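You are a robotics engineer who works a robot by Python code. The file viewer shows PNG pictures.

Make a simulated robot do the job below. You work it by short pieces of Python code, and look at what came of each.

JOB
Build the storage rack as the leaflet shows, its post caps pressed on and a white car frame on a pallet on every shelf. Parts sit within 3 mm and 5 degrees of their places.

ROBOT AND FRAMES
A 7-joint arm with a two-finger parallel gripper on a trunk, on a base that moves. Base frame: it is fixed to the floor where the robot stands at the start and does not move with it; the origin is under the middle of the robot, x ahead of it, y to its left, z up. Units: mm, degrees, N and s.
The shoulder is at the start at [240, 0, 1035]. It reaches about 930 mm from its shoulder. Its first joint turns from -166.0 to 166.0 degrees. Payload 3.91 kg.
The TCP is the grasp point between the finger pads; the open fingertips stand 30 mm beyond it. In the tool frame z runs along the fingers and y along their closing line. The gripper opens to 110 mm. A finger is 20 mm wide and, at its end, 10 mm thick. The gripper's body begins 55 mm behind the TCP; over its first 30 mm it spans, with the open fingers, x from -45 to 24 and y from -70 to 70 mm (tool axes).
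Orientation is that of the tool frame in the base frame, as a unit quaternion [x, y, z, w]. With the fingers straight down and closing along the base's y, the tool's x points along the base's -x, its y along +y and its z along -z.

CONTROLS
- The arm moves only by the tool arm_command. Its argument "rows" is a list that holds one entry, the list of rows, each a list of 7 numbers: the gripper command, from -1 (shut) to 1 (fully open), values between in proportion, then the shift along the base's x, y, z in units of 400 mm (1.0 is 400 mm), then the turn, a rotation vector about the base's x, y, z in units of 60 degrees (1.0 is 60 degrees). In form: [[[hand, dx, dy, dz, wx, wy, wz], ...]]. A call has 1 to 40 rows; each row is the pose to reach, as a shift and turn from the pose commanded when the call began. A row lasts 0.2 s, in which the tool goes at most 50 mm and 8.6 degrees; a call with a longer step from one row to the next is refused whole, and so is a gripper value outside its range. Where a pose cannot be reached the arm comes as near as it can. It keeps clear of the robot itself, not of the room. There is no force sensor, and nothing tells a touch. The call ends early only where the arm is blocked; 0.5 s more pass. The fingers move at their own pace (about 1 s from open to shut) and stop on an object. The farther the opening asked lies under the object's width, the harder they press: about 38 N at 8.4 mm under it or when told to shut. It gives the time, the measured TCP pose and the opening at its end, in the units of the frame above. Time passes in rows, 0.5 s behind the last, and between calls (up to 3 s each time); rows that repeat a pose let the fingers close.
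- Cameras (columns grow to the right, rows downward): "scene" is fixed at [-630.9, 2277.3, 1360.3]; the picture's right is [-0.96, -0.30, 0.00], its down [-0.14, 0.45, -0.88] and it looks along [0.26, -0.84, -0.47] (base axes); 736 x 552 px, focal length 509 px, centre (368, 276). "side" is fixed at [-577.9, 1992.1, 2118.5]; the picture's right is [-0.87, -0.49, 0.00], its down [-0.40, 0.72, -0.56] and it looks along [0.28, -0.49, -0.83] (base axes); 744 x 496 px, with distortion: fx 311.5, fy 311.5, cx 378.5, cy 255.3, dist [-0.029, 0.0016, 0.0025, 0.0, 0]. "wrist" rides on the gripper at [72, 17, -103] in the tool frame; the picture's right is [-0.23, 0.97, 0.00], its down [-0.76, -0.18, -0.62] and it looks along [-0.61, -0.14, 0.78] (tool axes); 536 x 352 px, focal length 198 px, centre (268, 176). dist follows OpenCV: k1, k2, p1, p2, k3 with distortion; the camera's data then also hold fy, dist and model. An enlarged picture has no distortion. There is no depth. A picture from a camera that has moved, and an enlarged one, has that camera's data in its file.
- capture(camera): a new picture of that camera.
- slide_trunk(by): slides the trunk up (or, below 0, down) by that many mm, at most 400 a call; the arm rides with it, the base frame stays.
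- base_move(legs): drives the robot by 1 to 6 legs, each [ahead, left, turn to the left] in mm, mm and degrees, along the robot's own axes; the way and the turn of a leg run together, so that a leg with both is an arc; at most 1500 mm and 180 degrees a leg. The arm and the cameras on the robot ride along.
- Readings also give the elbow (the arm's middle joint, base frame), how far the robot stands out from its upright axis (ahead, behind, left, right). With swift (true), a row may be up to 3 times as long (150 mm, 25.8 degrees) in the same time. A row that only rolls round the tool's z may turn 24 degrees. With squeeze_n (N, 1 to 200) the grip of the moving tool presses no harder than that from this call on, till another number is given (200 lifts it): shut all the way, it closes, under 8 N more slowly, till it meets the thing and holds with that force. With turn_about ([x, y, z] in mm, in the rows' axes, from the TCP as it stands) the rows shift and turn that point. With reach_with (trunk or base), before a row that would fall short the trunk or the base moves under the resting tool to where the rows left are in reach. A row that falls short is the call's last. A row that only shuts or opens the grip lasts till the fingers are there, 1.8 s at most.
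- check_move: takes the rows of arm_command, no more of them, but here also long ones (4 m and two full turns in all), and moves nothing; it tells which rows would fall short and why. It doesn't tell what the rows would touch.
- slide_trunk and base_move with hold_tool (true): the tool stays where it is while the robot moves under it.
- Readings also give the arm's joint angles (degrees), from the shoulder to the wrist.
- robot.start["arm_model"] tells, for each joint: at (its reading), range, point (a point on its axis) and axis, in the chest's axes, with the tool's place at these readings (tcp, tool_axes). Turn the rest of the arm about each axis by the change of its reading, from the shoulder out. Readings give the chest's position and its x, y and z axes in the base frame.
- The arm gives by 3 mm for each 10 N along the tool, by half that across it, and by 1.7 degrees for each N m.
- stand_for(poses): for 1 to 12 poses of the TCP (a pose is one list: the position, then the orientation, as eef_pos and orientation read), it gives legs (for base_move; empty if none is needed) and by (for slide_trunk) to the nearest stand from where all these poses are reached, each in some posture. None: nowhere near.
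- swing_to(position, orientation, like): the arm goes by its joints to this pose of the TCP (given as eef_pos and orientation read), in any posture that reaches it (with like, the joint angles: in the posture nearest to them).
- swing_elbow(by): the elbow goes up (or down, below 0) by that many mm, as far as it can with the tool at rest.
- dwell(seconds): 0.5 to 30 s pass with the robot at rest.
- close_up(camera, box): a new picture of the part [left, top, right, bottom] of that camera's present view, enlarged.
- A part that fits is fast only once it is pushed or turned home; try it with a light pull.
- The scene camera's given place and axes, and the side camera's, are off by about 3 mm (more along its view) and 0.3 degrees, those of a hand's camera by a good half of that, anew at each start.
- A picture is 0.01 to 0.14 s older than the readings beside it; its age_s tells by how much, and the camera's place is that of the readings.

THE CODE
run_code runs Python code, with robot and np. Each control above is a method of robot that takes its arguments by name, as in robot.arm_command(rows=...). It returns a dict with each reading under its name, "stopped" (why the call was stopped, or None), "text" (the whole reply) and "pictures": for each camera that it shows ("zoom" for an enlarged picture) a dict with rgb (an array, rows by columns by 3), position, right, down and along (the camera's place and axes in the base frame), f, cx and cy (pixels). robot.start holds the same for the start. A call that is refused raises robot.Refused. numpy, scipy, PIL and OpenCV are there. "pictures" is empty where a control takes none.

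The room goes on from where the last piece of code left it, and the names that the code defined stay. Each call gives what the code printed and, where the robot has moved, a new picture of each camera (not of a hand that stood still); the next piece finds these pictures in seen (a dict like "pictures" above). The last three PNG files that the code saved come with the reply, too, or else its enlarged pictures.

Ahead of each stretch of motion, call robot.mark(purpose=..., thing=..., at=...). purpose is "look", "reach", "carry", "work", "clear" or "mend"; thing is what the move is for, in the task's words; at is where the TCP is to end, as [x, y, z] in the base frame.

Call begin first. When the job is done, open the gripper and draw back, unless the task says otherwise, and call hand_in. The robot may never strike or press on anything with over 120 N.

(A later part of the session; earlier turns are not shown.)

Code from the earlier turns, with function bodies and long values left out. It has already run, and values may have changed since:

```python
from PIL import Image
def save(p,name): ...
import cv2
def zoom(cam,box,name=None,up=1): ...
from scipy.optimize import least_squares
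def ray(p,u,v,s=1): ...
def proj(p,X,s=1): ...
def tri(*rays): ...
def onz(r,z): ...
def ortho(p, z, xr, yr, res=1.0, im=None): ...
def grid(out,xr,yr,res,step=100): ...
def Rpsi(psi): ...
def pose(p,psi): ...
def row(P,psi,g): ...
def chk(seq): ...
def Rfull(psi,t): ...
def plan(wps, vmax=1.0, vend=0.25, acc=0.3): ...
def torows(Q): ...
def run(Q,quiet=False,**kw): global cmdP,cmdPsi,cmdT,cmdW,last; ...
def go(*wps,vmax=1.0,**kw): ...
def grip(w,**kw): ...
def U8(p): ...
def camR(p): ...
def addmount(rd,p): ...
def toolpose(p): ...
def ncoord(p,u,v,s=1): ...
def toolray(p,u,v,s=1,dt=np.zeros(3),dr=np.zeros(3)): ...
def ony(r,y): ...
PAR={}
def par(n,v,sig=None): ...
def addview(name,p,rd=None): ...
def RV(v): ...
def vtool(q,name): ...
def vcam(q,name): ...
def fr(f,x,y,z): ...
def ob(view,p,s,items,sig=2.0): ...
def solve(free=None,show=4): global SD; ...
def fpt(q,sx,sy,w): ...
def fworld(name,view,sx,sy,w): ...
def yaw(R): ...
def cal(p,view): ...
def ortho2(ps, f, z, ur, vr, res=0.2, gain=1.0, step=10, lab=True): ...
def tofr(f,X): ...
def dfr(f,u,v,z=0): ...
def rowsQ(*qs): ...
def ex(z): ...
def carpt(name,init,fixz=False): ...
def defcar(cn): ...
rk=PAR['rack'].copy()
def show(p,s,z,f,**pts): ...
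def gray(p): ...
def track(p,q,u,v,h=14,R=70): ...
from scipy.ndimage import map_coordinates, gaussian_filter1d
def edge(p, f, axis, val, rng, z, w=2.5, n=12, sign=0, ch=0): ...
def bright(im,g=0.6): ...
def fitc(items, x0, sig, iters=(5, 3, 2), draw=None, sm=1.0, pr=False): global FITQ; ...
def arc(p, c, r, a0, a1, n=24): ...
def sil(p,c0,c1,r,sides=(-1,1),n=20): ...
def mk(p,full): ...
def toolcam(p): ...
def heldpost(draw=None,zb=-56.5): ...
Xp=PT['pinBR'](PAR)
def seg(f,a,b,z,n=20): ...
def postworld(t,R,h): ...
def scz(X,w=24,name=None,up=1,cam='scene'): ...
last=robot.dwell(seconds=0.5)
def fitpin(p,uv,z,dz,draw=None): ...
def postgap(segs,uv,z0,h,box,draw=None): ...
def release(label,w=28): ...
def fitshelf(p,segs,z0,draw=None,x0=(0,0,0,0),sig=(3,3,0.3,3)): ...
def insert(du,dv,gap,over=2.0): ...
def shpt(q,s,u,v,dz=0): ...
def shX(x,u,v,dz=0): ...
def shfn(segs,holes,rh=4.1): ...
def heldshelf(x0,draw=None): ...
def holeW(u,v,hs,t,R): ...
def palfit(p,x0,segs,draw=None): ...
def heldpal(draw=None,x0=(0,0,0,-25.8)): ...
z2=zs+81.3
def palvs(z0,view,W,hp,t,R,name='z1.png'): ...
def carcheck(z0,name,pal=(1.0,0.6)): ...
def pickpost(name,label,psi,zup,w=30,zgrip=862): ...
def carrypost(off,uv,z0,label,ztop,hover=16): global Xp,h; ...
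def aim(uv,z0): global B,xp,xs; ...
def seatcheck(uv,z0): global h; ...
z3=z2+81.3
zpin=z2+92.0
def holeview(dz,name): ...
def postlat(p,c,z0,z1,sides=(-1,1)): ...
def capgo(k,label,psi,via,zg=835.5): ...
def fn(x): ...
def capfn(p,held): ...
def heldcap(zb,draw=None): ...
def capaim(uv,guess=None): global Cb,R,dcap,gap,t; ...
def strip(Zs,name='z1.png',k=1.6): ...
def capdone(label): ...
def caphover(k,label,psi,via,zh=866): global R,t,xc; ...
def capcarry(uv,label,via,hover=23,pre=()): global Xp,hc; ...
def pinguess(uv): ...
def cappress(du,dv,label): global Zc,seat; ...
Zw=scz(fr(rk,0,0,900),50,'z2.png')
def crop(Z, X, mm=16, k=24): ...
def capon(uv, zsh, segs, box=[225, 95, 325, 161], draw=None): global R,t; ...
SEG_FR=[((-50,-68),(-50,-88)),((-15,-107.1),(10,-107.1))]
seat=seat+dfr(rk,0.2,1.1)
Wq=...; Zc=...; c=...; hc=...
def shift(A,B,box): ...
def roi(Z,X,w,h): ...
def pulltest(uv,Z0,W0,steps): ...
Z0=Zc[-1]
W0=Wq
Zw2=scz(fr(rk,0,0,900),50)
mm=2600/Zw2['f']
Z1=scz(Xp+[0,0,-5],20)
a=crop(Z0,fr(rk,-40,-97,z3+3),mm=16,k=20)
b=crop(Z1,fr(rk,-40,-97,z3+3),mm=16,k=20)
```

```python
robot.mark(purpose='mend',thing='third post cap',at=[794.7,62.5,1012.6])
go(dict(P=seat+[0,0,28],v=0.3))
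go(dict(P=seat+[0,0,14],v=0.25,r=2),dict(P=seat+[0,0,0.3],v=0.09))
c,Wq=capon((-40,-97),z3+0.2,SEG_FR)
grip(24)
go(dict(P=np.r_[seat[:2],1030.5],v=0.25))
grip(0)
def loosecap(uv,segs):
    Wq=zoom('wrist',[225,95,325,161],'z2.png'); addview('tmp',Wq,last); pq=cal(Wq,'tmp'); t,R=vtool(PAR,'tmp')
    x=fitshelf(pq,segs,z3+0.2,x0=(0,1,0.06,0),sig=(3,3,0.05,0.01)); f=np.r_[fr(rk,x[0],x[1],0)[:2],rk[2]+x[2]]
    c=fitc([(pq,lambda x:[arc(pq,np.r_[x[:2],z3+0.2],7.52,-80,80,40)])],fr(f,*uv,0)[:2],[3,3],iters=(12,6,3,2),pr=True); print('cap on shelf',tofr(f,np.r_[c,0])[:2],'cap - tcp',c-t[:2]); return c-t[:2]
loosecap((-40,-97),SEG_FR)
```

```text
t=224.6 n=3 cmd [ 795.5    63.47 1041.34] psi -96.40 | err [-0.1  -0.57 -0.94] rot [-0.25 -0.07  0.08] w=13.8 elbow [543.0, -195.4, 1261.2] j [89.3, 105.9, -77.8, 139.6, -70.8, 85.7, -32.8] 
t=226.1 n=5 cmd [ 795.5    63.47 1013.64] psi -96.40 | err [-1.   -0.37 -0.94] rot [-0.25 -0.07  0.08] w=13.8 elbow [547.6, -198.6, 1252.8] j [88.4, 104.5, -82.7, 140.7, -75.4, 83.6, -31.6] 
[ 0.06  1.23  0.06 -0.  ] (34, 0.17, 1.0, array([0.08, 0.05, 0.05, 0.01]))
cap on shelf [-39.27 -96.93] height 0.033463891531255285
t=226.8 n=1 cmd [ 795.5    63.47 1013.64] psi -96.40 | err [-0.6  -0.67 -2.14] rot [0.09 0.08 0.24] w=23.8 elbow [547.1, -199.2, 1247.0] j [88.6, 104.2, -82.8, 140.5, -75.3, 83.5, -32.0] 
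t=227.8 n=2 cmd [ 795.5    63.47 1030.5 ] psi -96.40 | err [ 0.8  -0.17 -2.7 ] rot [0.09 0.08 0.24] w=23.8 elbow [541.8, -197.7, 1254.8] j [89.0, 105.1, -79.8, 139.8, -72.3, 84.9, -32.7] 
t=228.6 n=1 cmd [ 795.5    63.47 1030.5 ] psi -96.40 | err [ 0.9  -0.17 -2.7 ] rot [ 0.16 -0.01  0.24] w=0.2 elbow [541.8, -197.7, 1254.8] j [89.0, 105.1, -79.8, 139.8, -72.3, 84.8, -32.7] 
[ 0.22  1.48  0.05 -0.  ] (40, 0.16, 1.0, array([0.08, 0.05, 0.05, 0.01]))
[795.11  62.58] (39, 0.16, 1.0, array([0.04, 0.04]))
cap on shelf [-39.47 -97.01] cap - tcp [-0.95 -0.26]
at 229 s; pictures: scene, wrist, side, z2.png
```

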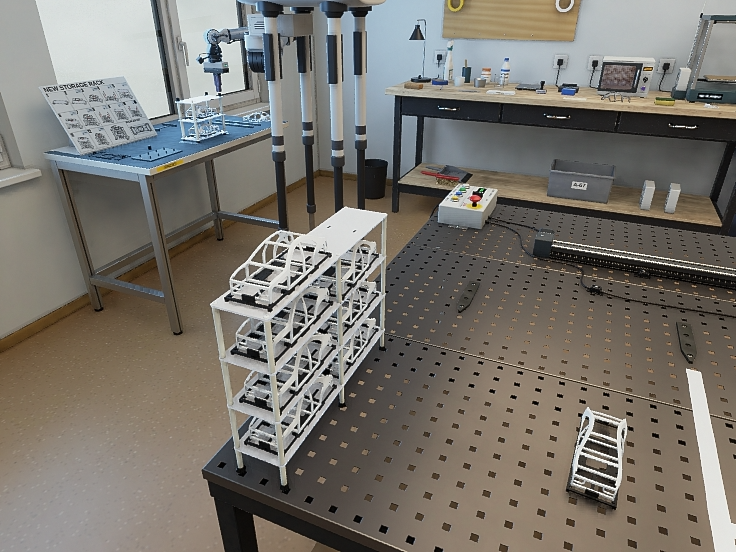

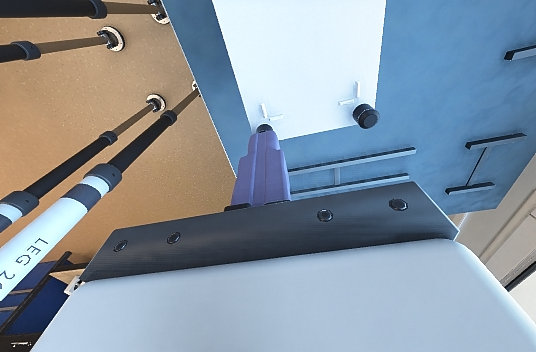

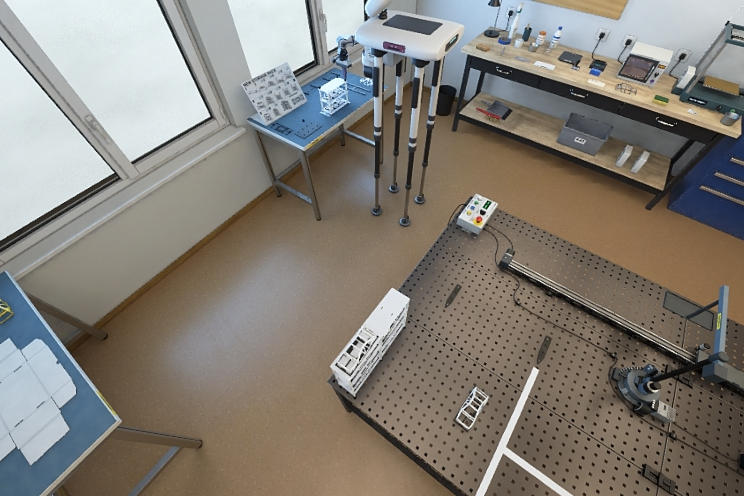

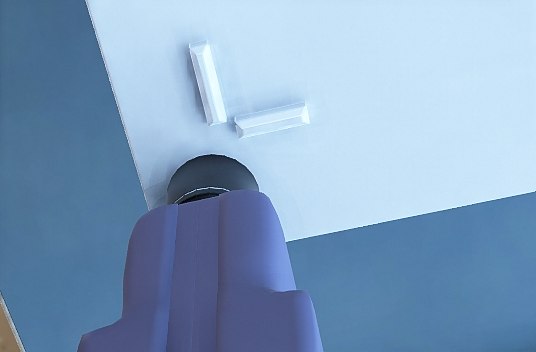

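```python
def rackpics(): return dict(top=scz(fr(rk,40,97,z3),20),seam=scz(fr(rk,40,97,z2+5),20),FR=scz(Xp+[0,0,-5],20),FR2=scz(fr(rk,-40,-97,z2+5),20))
A0=rackpics()
robot.mark(purpose='work',thing='third post cap',at=[794.9,62.7,1023.5])
Pt=np.r_[seat[0]-0.2,seat[1],1002.8]
go(dict(P=Pt,v=0.1))
print('force ~',(last['eef_pos'][2]-(Pt[2]-0.8))/0.3)
A1=rackpics()
go(dict(P=np.r_[Pt[:2],1029.5],v=0.2))
A2=rackpics()
def rep(A,B):
    for nm,k,X,w,h in [('BL cap','top',fr(rk,40,97,z3+14),40,18),('BL shelf','top',fr(rk,47,107,z3-2),28,12),('BL seam','seam',fr(rk,40,97,z2+12),18,10),('BL shelf2','seam',fr(rk,47,107,z2-2),28,12),('FR cap','FR',fr(rk,-40,-97,z3+2),36,14),('FR shelf','FR',fr(rk,-50,-97,z3-3),34,7),('FR seam','FR2',fr(rk,-40,-97,z2+12),18,10),('FR shelf2','FR2',fr(rk,-50,-100,z2-2),28,12)]:
        print(nm,shift(A[k],B[k],roi(A[k],X,w,h))*np.linalg.norm(X-A[k]['position'])/A[k]['f']*[1,-1],end=' | ')
    print()
rep(A0,A1); rep(A0,A2)
Image.fromarray(np.vstack([np.hstack([bright(U8(A[k])[150:400,230:500],0.8) for k in A]) for A in (A0,A1,A2)])).save('z1.png')
d=loosecap((-40,-97),SEG_FR)
```

```text
t=230.9 n=6 cmd [ 795.3    63.47 1002.8 ] psi -96.40 | err [ 2.4  -0.37 21.5 ] rot [-0.05 -0.81  0.08] w=0.2 elbow [544.1, -197.1, 1254.5] j [89.0, 104.9, -80.6, 140.2, -73.9, 84.0, -32.2] STOPPED time_s: 230.9
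eef_pos: [797.7, 63.1, 1024.3]
orientation: [0.745, 0.667, 0.005, 0.005]
gripper_width: 0.2
joint angles: [89.0, 104.9, -80.6, 140.2, -73.9, 84.0, -32.2]
elbow: [544.1, -197.1, 1254.5]
joints allow a turn about the tool's z of: [60.0, -140.0]
trunk travel left (down, up): [-671.0, 11.0]
robot x, y, heading: [262.7, 152.1, -0.5]
stands out: [591.0, 340.0, 340.0, 420.0]
chest position: [405.0, 148.8, 1156.1]
chest axes: [[1.0, -0.0045, 0.0001], [0.0045, 1.0, 0.0], [-0.0001, 0.0, 1.0]]
stopped in row 6: the arm was blocked; the commanded pose is now the measured one
Traceback (most recent call last):
  File "code109", line 5, in <module>
    go(dict(P=Pt,v=0.1))
    ~~^^^^^^^^^^^^^^^^^^
  File "code12", line 52, in go
    def go(*wps,vmax=1.0,**kw): return run(plan(list(wps),vmax),**kw)
                                       ~~~^^^^^^^^^^^^^^^^^^^^^^^^^^^
  File "code12", line 50, in run
    if last['stopped']: raise RuntimeError('stopped')
                        ^^^^^^^^^^^^^^^^^^^^^^^^^^^^^
RuntimeError: stopped
at 231 s; pictures: scene, wrist, side, 551_zoom.png, 552_zoom.png, 553_zoom.png
```

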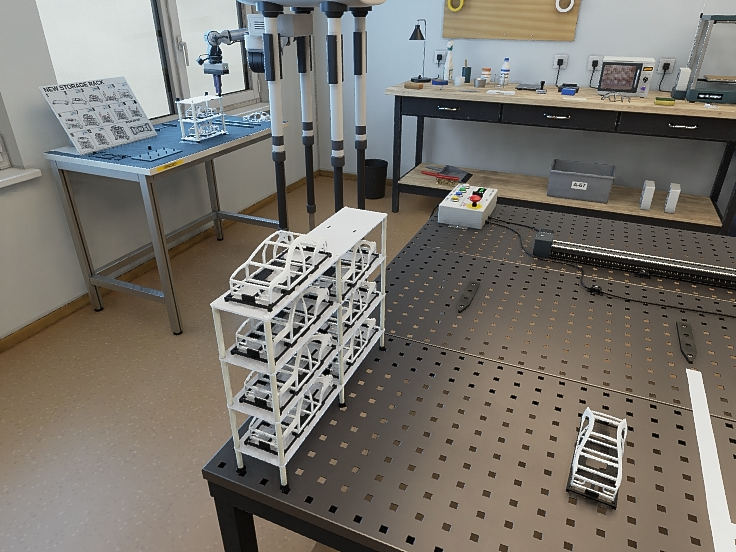

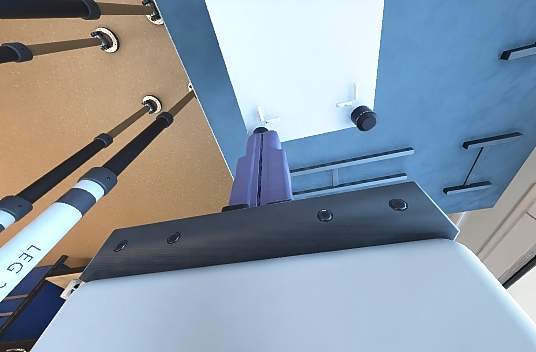

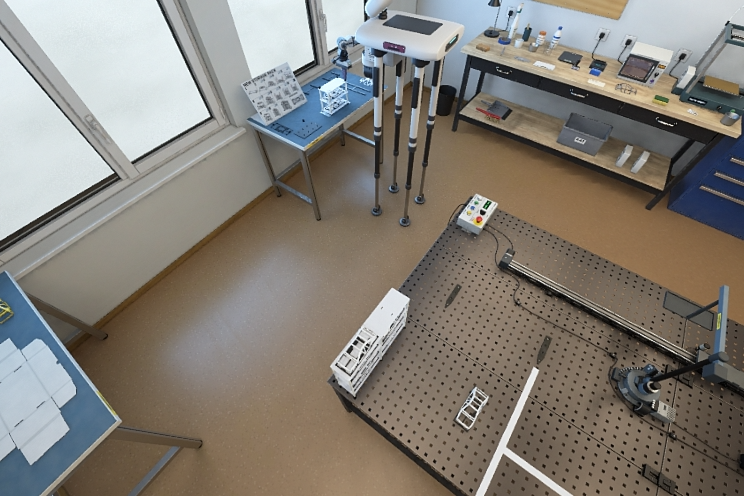

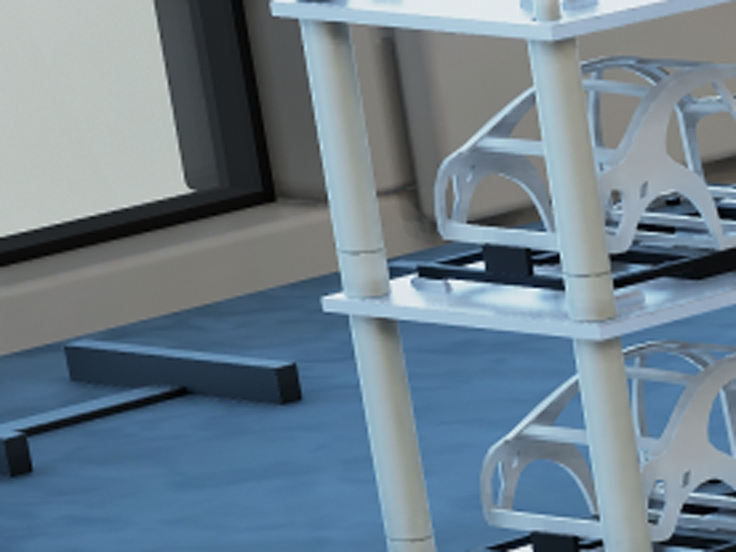

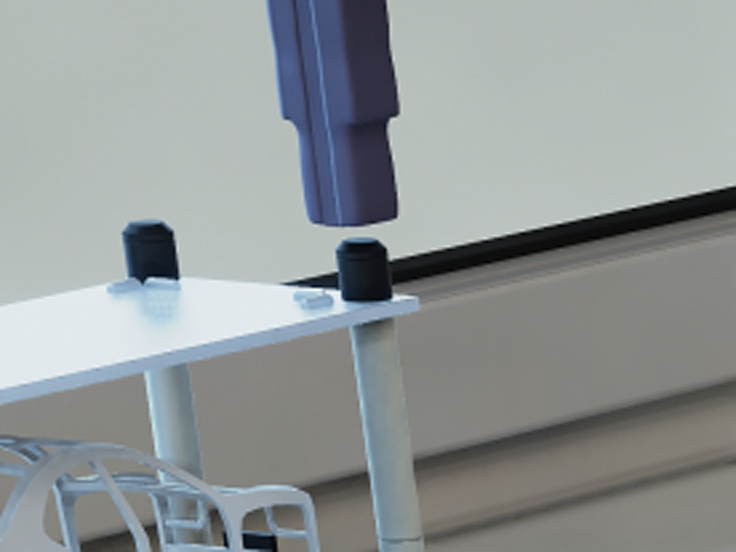

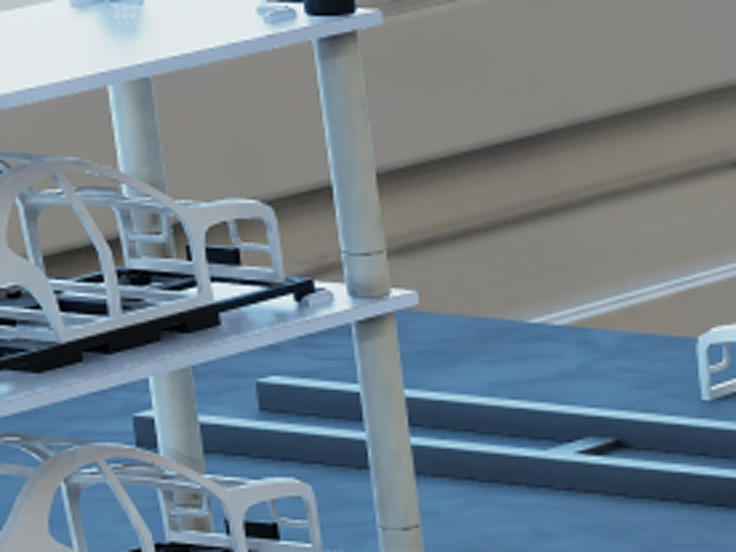

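```python
A2=rackpics()
def rep(A,B):
    for nm,k,X,w,h in [('BL cap','top',fr(rk,40,97,z3+14),40,18),('BL shelf','top',fr(rk,47,107,z3-2),28,12),('BL seam','seam',fr(rk,40,97,z2+12),18,10),('BL shelf2','seam',fr(rk,47,107,z2-2),28,12),('FR cap','FR',fr(rk,-40,-97,z3+2),36,14),('FR shelf','FR',fr(rk,-50,-97,z3-3),34,7),('FR seam','FR2',fr(rk,-40,-97,z2+12),18,10),('FR shelf2','FR2',fr(rk,-50,-100,z2-2),28,12)]:
        print(nm,shift(A[k],B[k],roi(A[k],X,w,h))*np.linalg.norm(X-A[k]['position'])/A[k]['f']*[1,-1],end=' | ')
    print()
rep(A0,A2)
Image.fromarray(np.vstack([np.hstack([bright(U8(A[k])[150:400,230:500],0.8) for k in A]) for A in (A0,A2)])).save('z1.png')
d=loosecap((-40,-97),SEG_FR); print(vtool(PAR,'tmp')[0])
```

```text
BL cap [ 0.11 -0.03] | BL shelf [0.04 0.13] | BL seam [ 0.38 -0.01] | BL shelf2 [-0.19  0.07] | FR cap [ 0.22 -0.41] | FR shelf [ 0.48 -0.49] | FR seam [ 0.23 -0.12] | FR shelf2 [-0.17 -0.14] | 
[-0.25  1.63  0.06 -0.  ] (40, 0.16, 1.0, array([0.08, 0.04, 0.05, 0.01]))
[794.74  62.78] (34, 0.1, 0.97, array([0.05, 0.04]))
cap on shelf [-39.39 -96.99] cap - tcp [-2.97 -0.11]
[ 797.72   62.9  1024.55]
at 231 s; pictures: z1.png, z2.png
```

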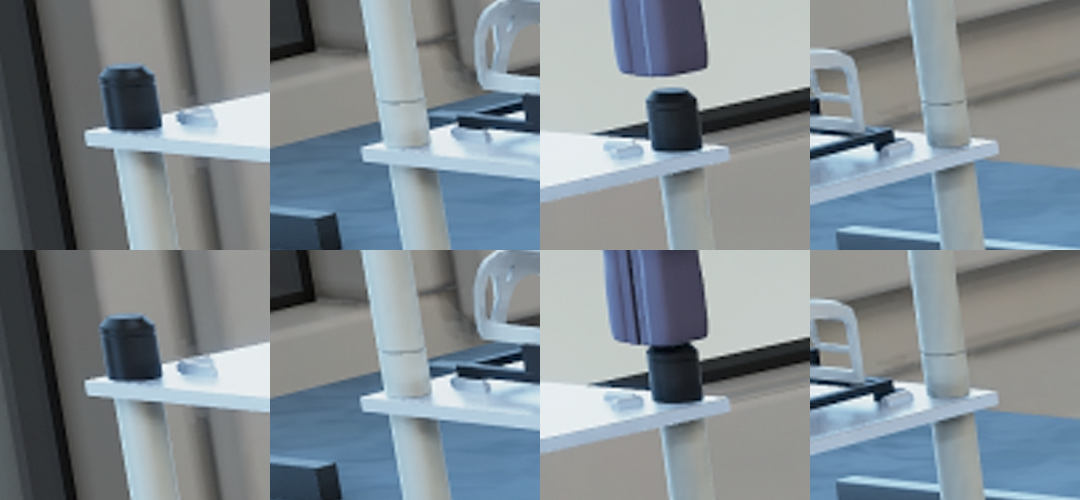

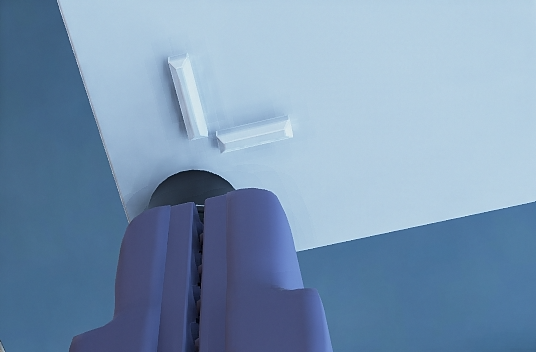

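```python
cmdP=np.array([797.9,63.3,1024.0]); cmdT=np.array([0.1,-0.8,0.0])
robot.mark(purpose='work',thing='third post cap',at=[794.9,62.7,1012.6])
go(dict(P=np.r_[796.8,63.3,1028.5],t=[0,0,0],v=0.15,r=1),dict(P=np.r_[795.5,63.3,1030.0],v=0.15))
grip(26)
d=loosecap((-40,-97),SEG_FR)
```

```text
t=231.6 n=1 cmd [ 795.5   63.3 1030. ] psi -96.40 | err [-1.4  0.6  0.5] rot [-0.31  0.34  0.08] w=0.2 elbow [546.2, -194.0, 1259.9] j [89.0, 105.6, -79.5, 140.0, -72.1, 85.1, -32.3] 
t=232.3 n=1 cmd [ 795.5   63.3 1030. ] psi -96.40 | err [-1.3  0.3  0.3] rot [-0.22  0.42  0.08] w=25.8 elbow [547.7, -195.3, 1257.4] j [89.1, 105.5, -79.5, 139.9, -72.0, 85.1, -32.5] 
[-0.54  1.69  0.06 -0.  ] (38, 0.14, 1.0, array([0.08, 0.05, 0.05, 0.01]))
[794.19  62.92] (38, 0.16, 1.0, array([0.04, 0.04]))
cap on shelf [-39.66 -96.98] cap - tcp [ 0.01 -0.21]
at 232 s; pictures: scene, wrist, side, z2.png
```

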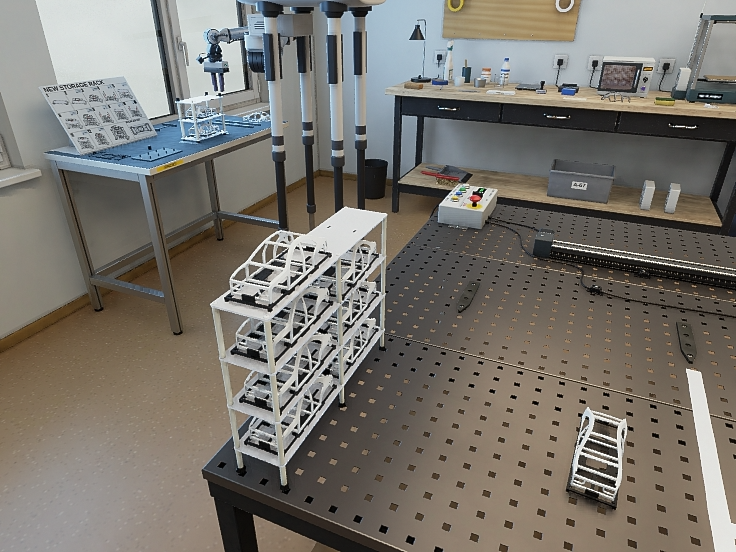

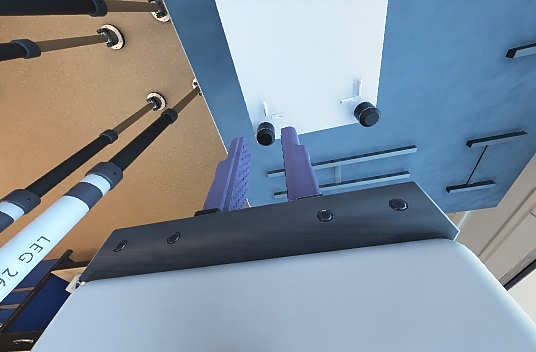

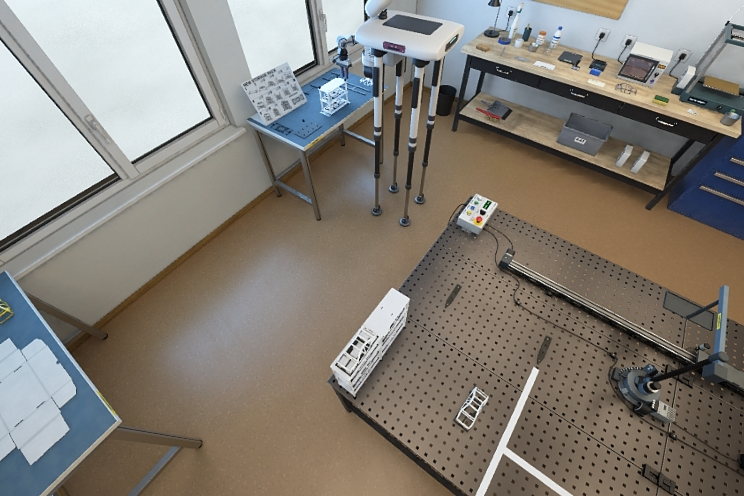

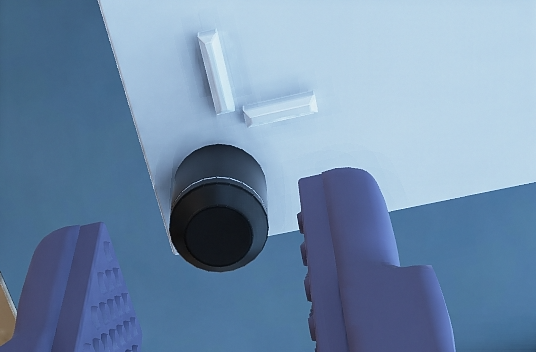

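```python
cmdP=cmdP+np.array([-0.7,0.6,2.0]); cmdT=np.array([0,0.35,0.0])
seat=np.r_[cmdP[0]+0.1,cmdP[1]-0.2,1013.5]
go(dict(P=seat,t=[0,0,0],v=0.2))
grip(0,squeeze_n=8)
Z0=scz(Xp+[0,0,-5],20); W0=zoom('wrist',[225,95,325,161])
pulltest((-40,-97),Z0,W0,[1.8,2.6,3.4])
```

```text
t=233.1 n=2 cmd [ 794.9   63.7 1013.5] psi -96.40 | err [-0.1 -1.1 -1.7] rot [-0.01 -0.16  0.08] w=25.8 elbow [545.0, -196.8, 1246.4] j [88.7, 104.3, -82.8, 140.7, -75.5, 83.3, -31.9] 
t=234.7 n=1 cmd [ 794.9   63.7 1013.5] psi -96.40 | err [-0.7 -0.5 -2.2] rot [-0.02 -0.32  0.08] w=14.5 elbow [545.0, -196.8, 1246.4] j [88.7, 104.4, -82.8, 140.8, -75.5, 83.3, -31.7] 
t=235.1 n=1 cmd [ 794.9   63.7 1015.3] psi -96.40 | err [ 0.6 -1.5 -0.7] rot [-0.01 -0.16  0.08] w=14.5 elbow [544.5, -199.5, 1250.8] j [88.8, 104.4, -82.6, 140.7, -75.3, 83.4, -31.9] 
dz 1.8 finger rise 1.17 shelf rise 0.03 wrist px [-1.19 -4.47]
at 235 s; pictures: scene, wrist, side, z1.png
```

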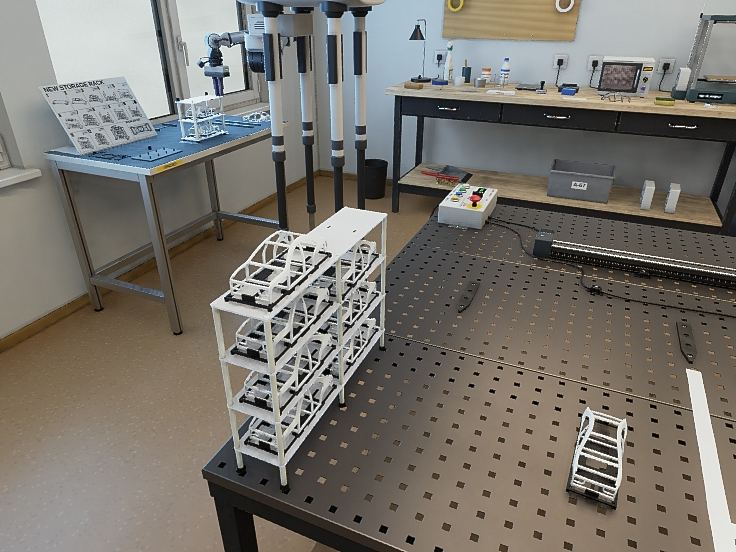

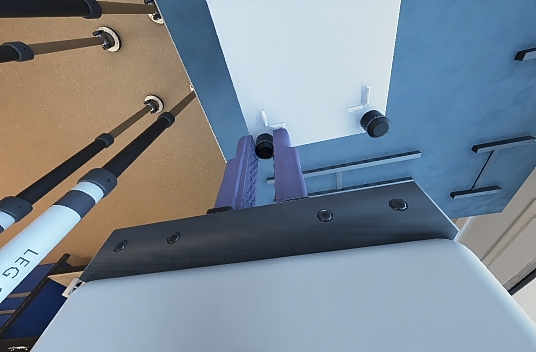

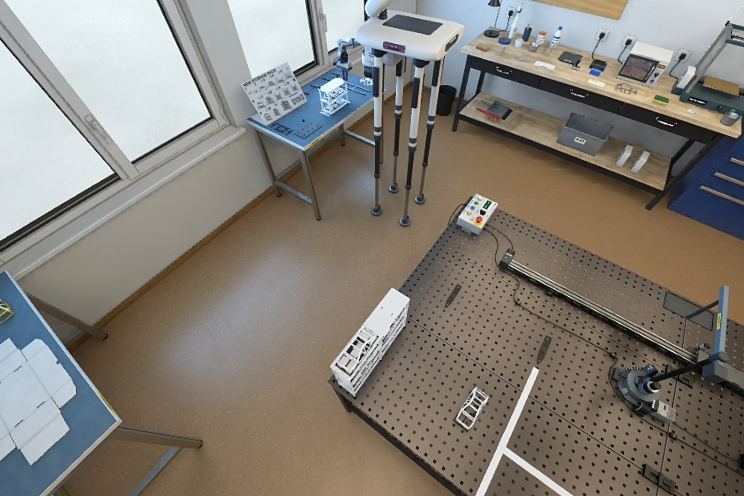

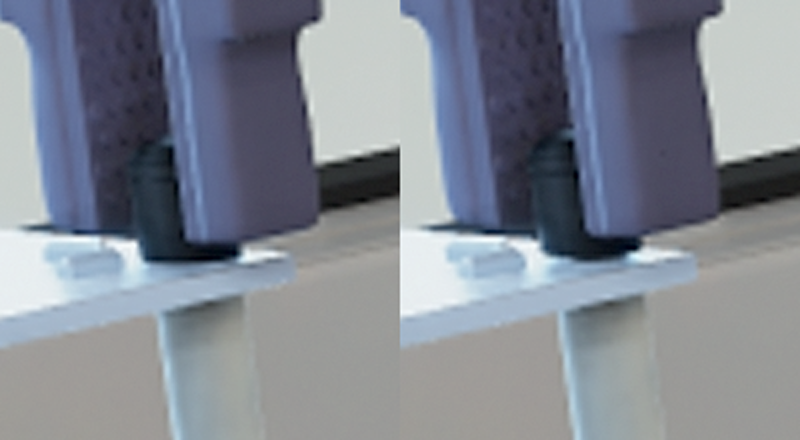

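```python
run(rowsQ((seat+[0,0,-1],0),(seat+[0,0,-3.5],0)),squeeze_n=38)
seatFR=seat.copy()
robot.mark(purpose='clear',thing='third post cap',at=[794.9,63.0,1032.0])
run(rowsQ((seat+[0,0,-0.5],0),(seat+[0,0,-0.5],26)))
Pb=seat+dfr(rk,79.6,-0.6)
robot.mark(purpose='reach',thing='second post cap',at=[float(Pb[0]),float(Pb[1]),1012.6])
go(dict(P=np.r_[seat[:2],1040],r=8,v=0.4),dict(P=np.r_[Pb[:2],1040],r=6,v=0.6),dict(P=np.r_[Pb[:2],1031],v=0.15))
SEG_BR=[((50,-68),(50,-88)),((5,-107.1),(15,-107.1))]
Wq=zoom('wrist',[205,95,305,161],'z2.png',2); addview('tmp',Wq,last); pq=cal(Wq,'tmp'); t,R=vtool(PAR,'tmp')
c=fitc([(pq,lambda x:[arc(pq,np.r_[x[:2],z3+0.2],7.52,-80,80,40)])],t[:2],[3,3],iters=(14,6,3,2),pr=True); print('cap - tcp',c-t[:2])
```

```text
t=235.9 n=2 cmd [ 794.9   63.7 1010. ] psi -96.40 | err [ 1.  -1.4  1.6] rot [-0.02 -0.32 -0.08] w=13.9 elbow [543.2, -198.8, 1248.2] j [88.8, 104.3, -82.9, 140.7, -75.7, 83.2, -31.9] 
t=236.8 n=2 cmd [ 794.9   63.7 1013. ] psi -96.40 | err [ 0.4 -2.8 -1.4] rot [-0.01 -0.16 -0.08] w=25.8 elbow [543.2, -198.8, 1248.2] j [88.9, 104.3, -82.8, 140.8, -75.5, 83.4, -31.9] 
t=238.4 n=6 cmd [ 873.94   54.23 1031.  ] psi -96.40 | err [ 1.16 -2.23 -2.  ] rot [-0.09 -0.08 -0.08] w=25.8 elbow [604.7, -185.4, 1258.3] j [79.1, 105.2, -84.6, 126.0, -74.7, 85.4, -36.9] 
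[873.35  51.27] (39, 0.12, 1.0, array([0.04, 0.04]))
cap - tcp [-1.44 -1.05]
at 238 s; pictures: scene, wrist, side, z2.png
```

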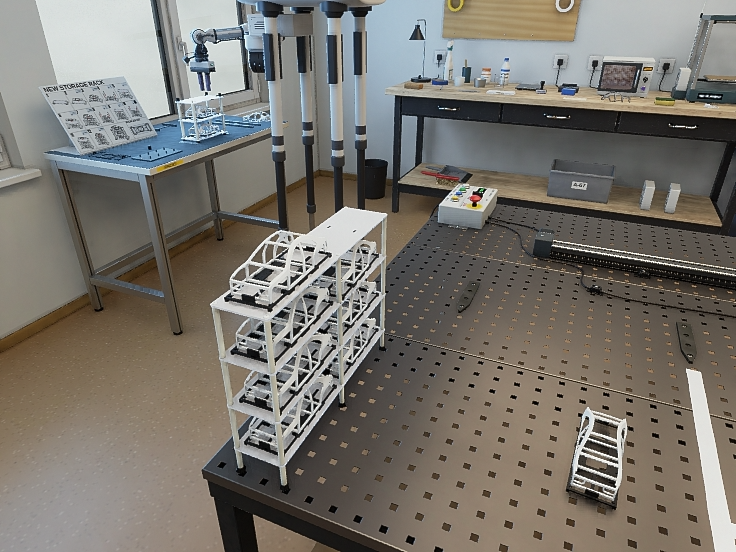

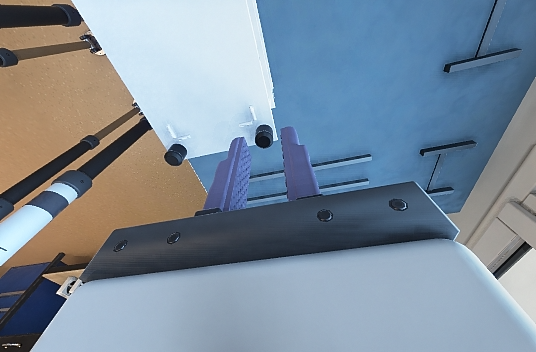

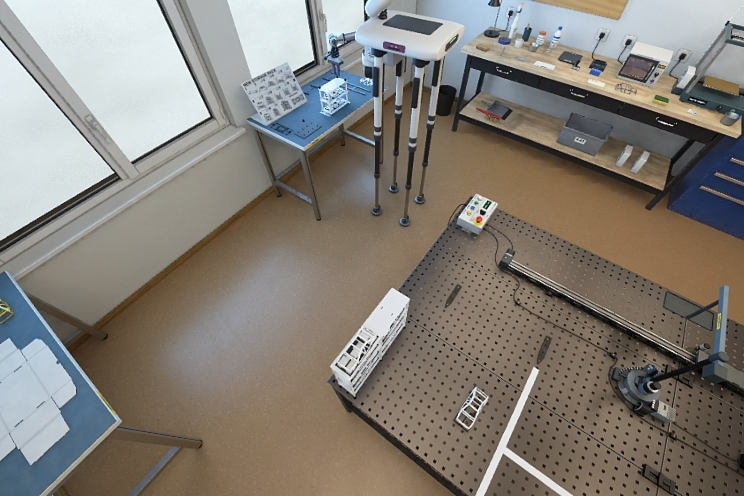

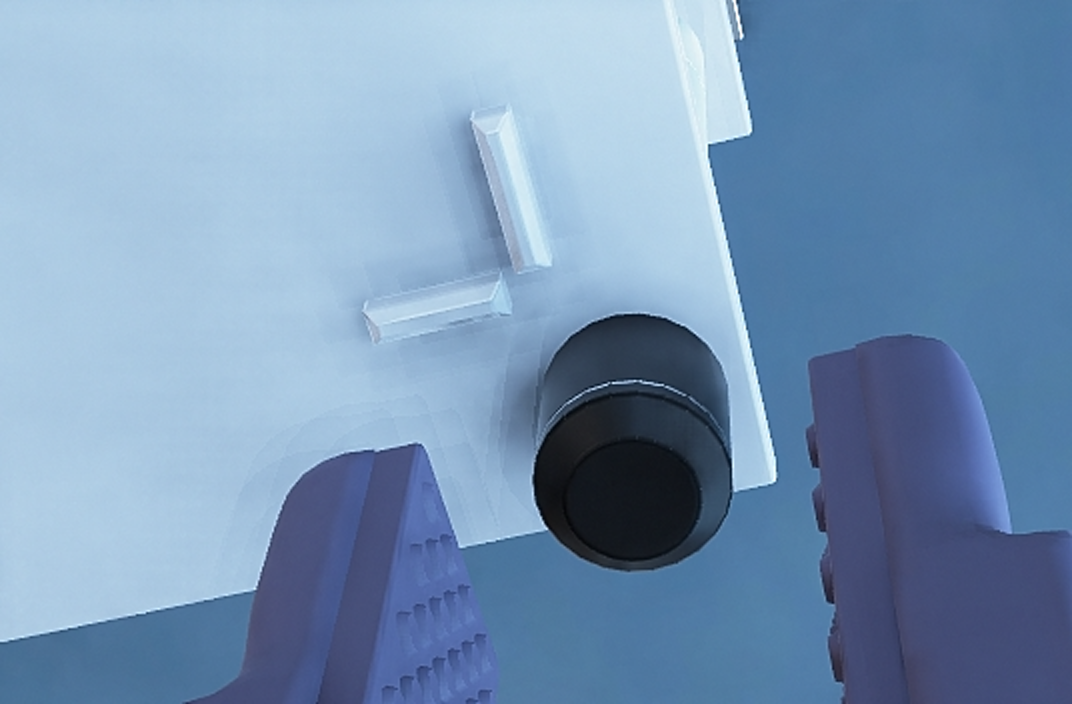

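```python
seat=np.r_[cmdP[0]-1.3,cmdP[1]-0.7,1014.0]
robot.mark(purpose='work',thing='second post cap',at=[873.4,51.5,1012.6])
go(dict(P=seat+[0,0,8],v=0.2,r=1),dict(P=seat,v=0.15))
Wq=zoom('wrist',[205,95,305,161]); addview('tmp',Wq,last); pq=cal(Wq,'tmp'); t,R=vtool(PAR,'tmp')
c=fitc([(pq,lambda x:[arc(pq,np.r_[x[:2],z3+0.2],7.52,-70,70,40)])],t[:2],[3,3],iters=(14,6,3,2),pr=True); print('cap - tcp',c-t[:2])
assert abs(c[0]-t[0])<0.8
grip(0,squeeze_n=8)
Xq=fr(rk,40,-97,zpin-5); Z0=scz(Xq,20); W0=zoom('wrist',[205,95,305,161])
run(rowsQ((seat+[0,0,2.2],0)))
Z1=scz(Xq,20); W1=zoom('wrist',[205,95,305,161]); mm=np.linalg.norm(Xq-Z0['position'])/Z0['f']
print('finger',shift(Z0,Z1,roi(Z0,fr(rk,24,-97,z3+32),30,22))*mm,'Lstop',shift(Z0,Z1,roi(Z0,fr(rk,35,-78,z3+1),20,8))*mm,'wrist',shift(W0,W1,[170,50,300,165]))
strip([Z0,Z1],k=2.8)
Image.fromarray(np.hstack([U8(W0),U8(W1)])).save('z2.png')
```

```text
t=239.4 n=3 cmd [ 872.64   53.53 1014.  ] psi -96.40 | err [-0.24 -1.23 -2.2 ] rot [-0.09 -0.24 -0.08] w=25.8 elbow [604.2, -183.9, 1247.5] j [79.3, 104.1, -86.7, 127.0, -76.9, 84.0, -36.4] 
[873.94  51.66] (40, 0.1, 1.0, array([0.04, 0.03]))
cap - tcp [0.88 0.2 ]
Traceback (most recent call last):
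  File "code114", line 6, in <module>
    assert abs(c[0]-t[0])<0.8
           ^^^^^^^^^^^^^^^^^^
AssertionError
at 239 s; pictures: scene, wrist, side, 579_zoom.png
```

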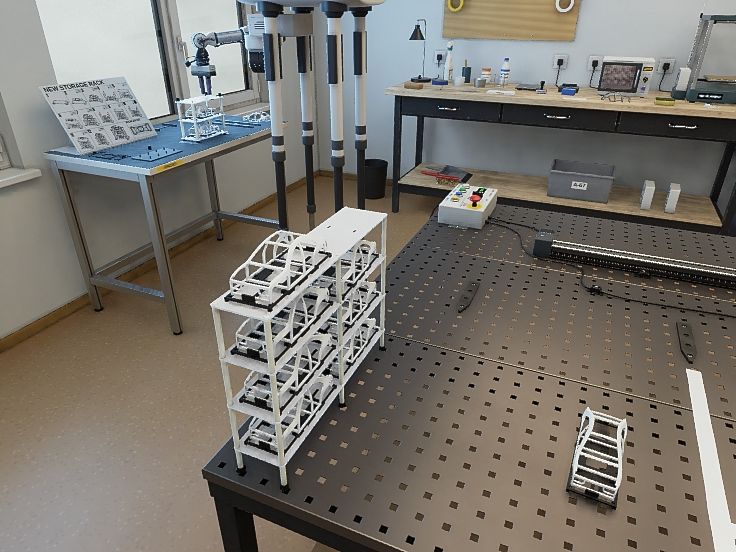

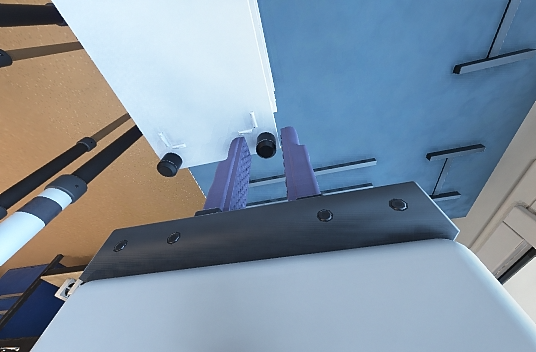

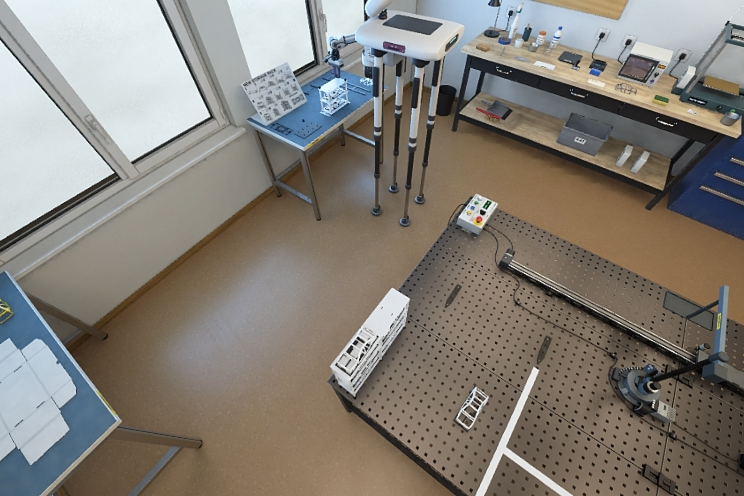

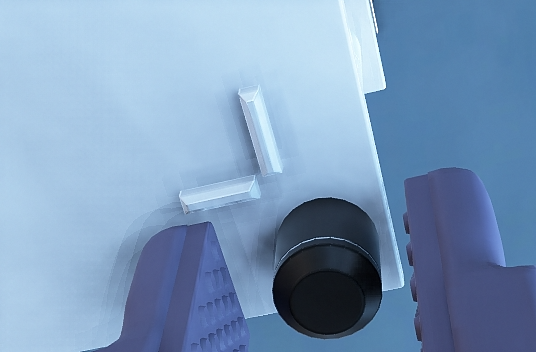

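```python
seat=seat+[0.8,0,0]
run(rowsQ((seat,26),(seat,0)),squeeze_n=8)
Xq=fr(rk,40,-97,zpin-5); Z0=scz(Xq,20); W0=zoom('wrist',[205,95,305,161])
run(rowsQ((seat+[0,0,2.2],0)))
Z1=scz(Xq,20); W1=zoom('wrist',[205,95,305,161]); mm=np.linalg.norm(Xq-Z0['position'])/Z0['f']
print('finger',shift(Z0,Z1,roi(Z0,fr(rk,24,-97,z3+32),30,22))*mm,'Lstop',shift(Z0,Z1,roi(Z0,fr(rk,35,-78,z3+1),20,8))*mm,'wrist',shift(W0,W1,[170,50,300,165]))
strip([Z0,Z1],k=2.8)
Image.fromarray(np.hstack([U8(W0),U8(W1)])).save('z2.png')
```

```text
t=241.2 n=2 cmd [ 873.44   53.53 1014.  ] psi -96.40 | err [-0.14 -1.13 -1.8 ] rot [-0.09 -0.24 -0.08] w=14.7 elbow [602.4, -186.8, 1244.2] j [79.1, 104.2, -86.7, 126.8, -76.9, 84.1, -36.4] 
t=241.7 n=1 cmd [ 873.44   53.53 1016.2 ] psi -96.40 | err [-0.44 -2.03 -2.6 ] rot [-0.09 -0.24 -0.08] w=14.6 elbow [602.4, -188.0, 1245.2] j [79.4, 104.2, -86.4, 126.8, -76.6, 84.2, -36.7] 
finger [ 1.14 -1.98] Lstop [ 1.15 -1.86] wrist [ 0.33 -0.97]
at 242 s; pictures: scene, wrist, side, z1.png, z2.png
```

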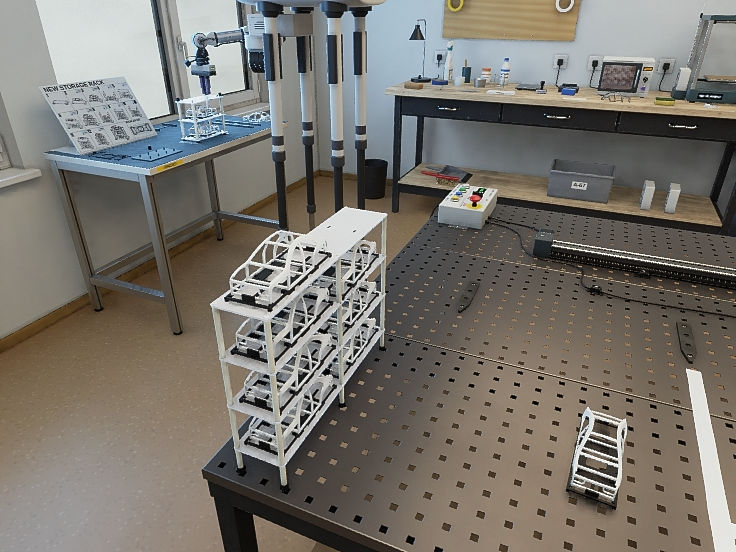

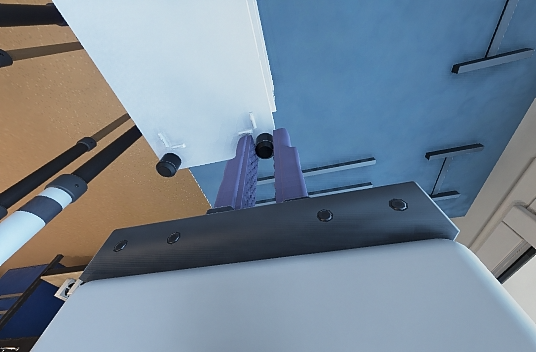

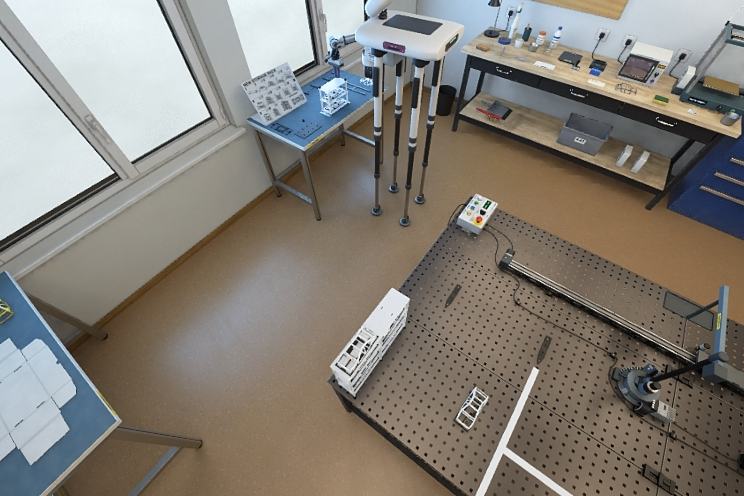

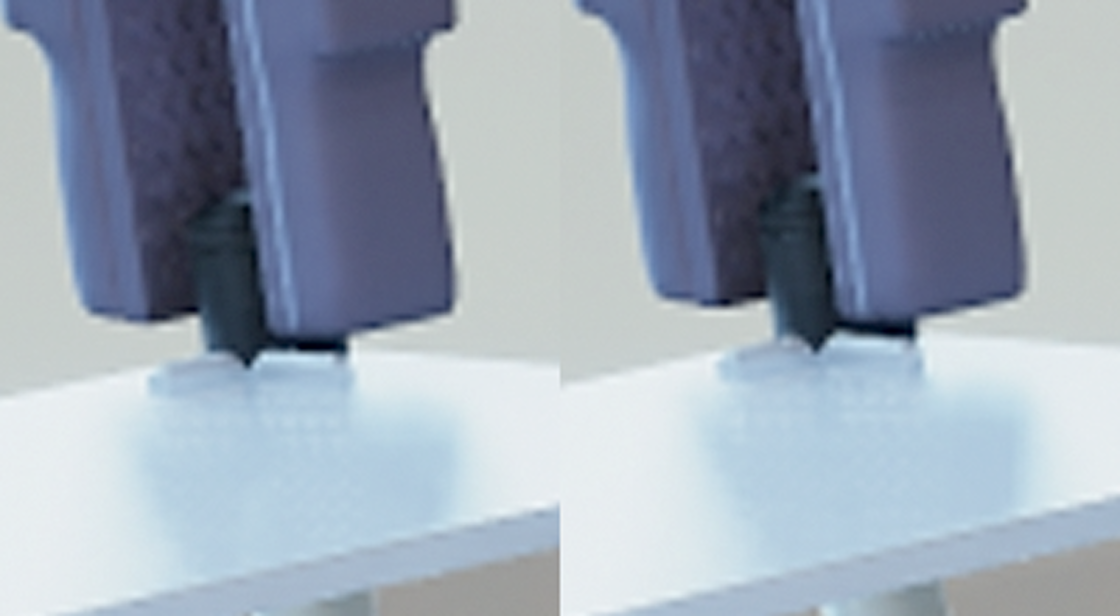

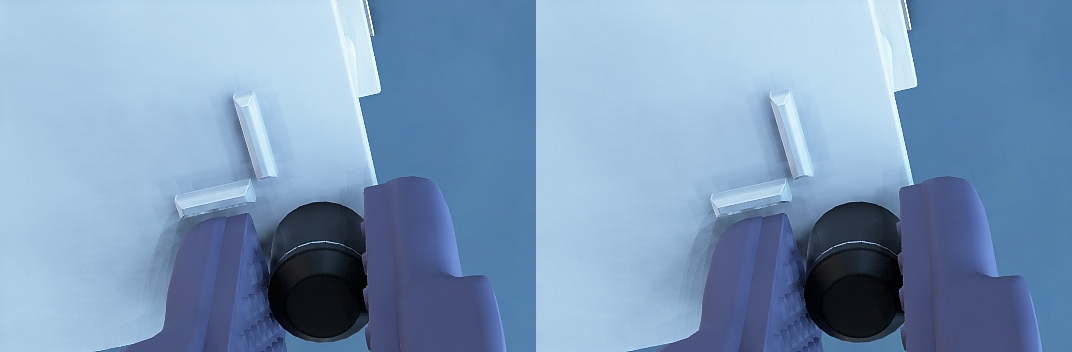

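```python
A3=rackpics(); rep(A2,A3)
a,b=A2['FR2'],A3['FR2']
Image.fromarray(np.vstack([cv2.resize(bright(U8(x)[0:400,60:460],0.8),None,fx=2,fy=2,interpolation=cv2.INTER_CUBIC) for x in (a,b)])[:, :]).save('z3.png')
im=np.hstack([cv2.resize(bright(U8(x)[50:330,90:260],0.8),None,fx=4,fy=4,interpolation=cv2.INTER_CUBIC) for x in (a,b)])
Image.fromarray(im).save('z1.png')
print(proj(a,fr(rk,40,-97,z2+12)),proj(a,fr(rk,40,-97,z2)))
```

```text
BL cap [0.84 0.25] | BL shelf [1.   0.21] | BL seam [0.34 0.22] | BL shelf2 [0.49 0.1 ] | FR cap [1.22 1.98] | FR shelf [0.93 2.36] | FR seam [1.01 0.39] | FR shelf2 [0.53 0.26] | 
[150.84 231.26] [156.49 272.01]
at 242 s; pictures: z3.png, z1.png
```

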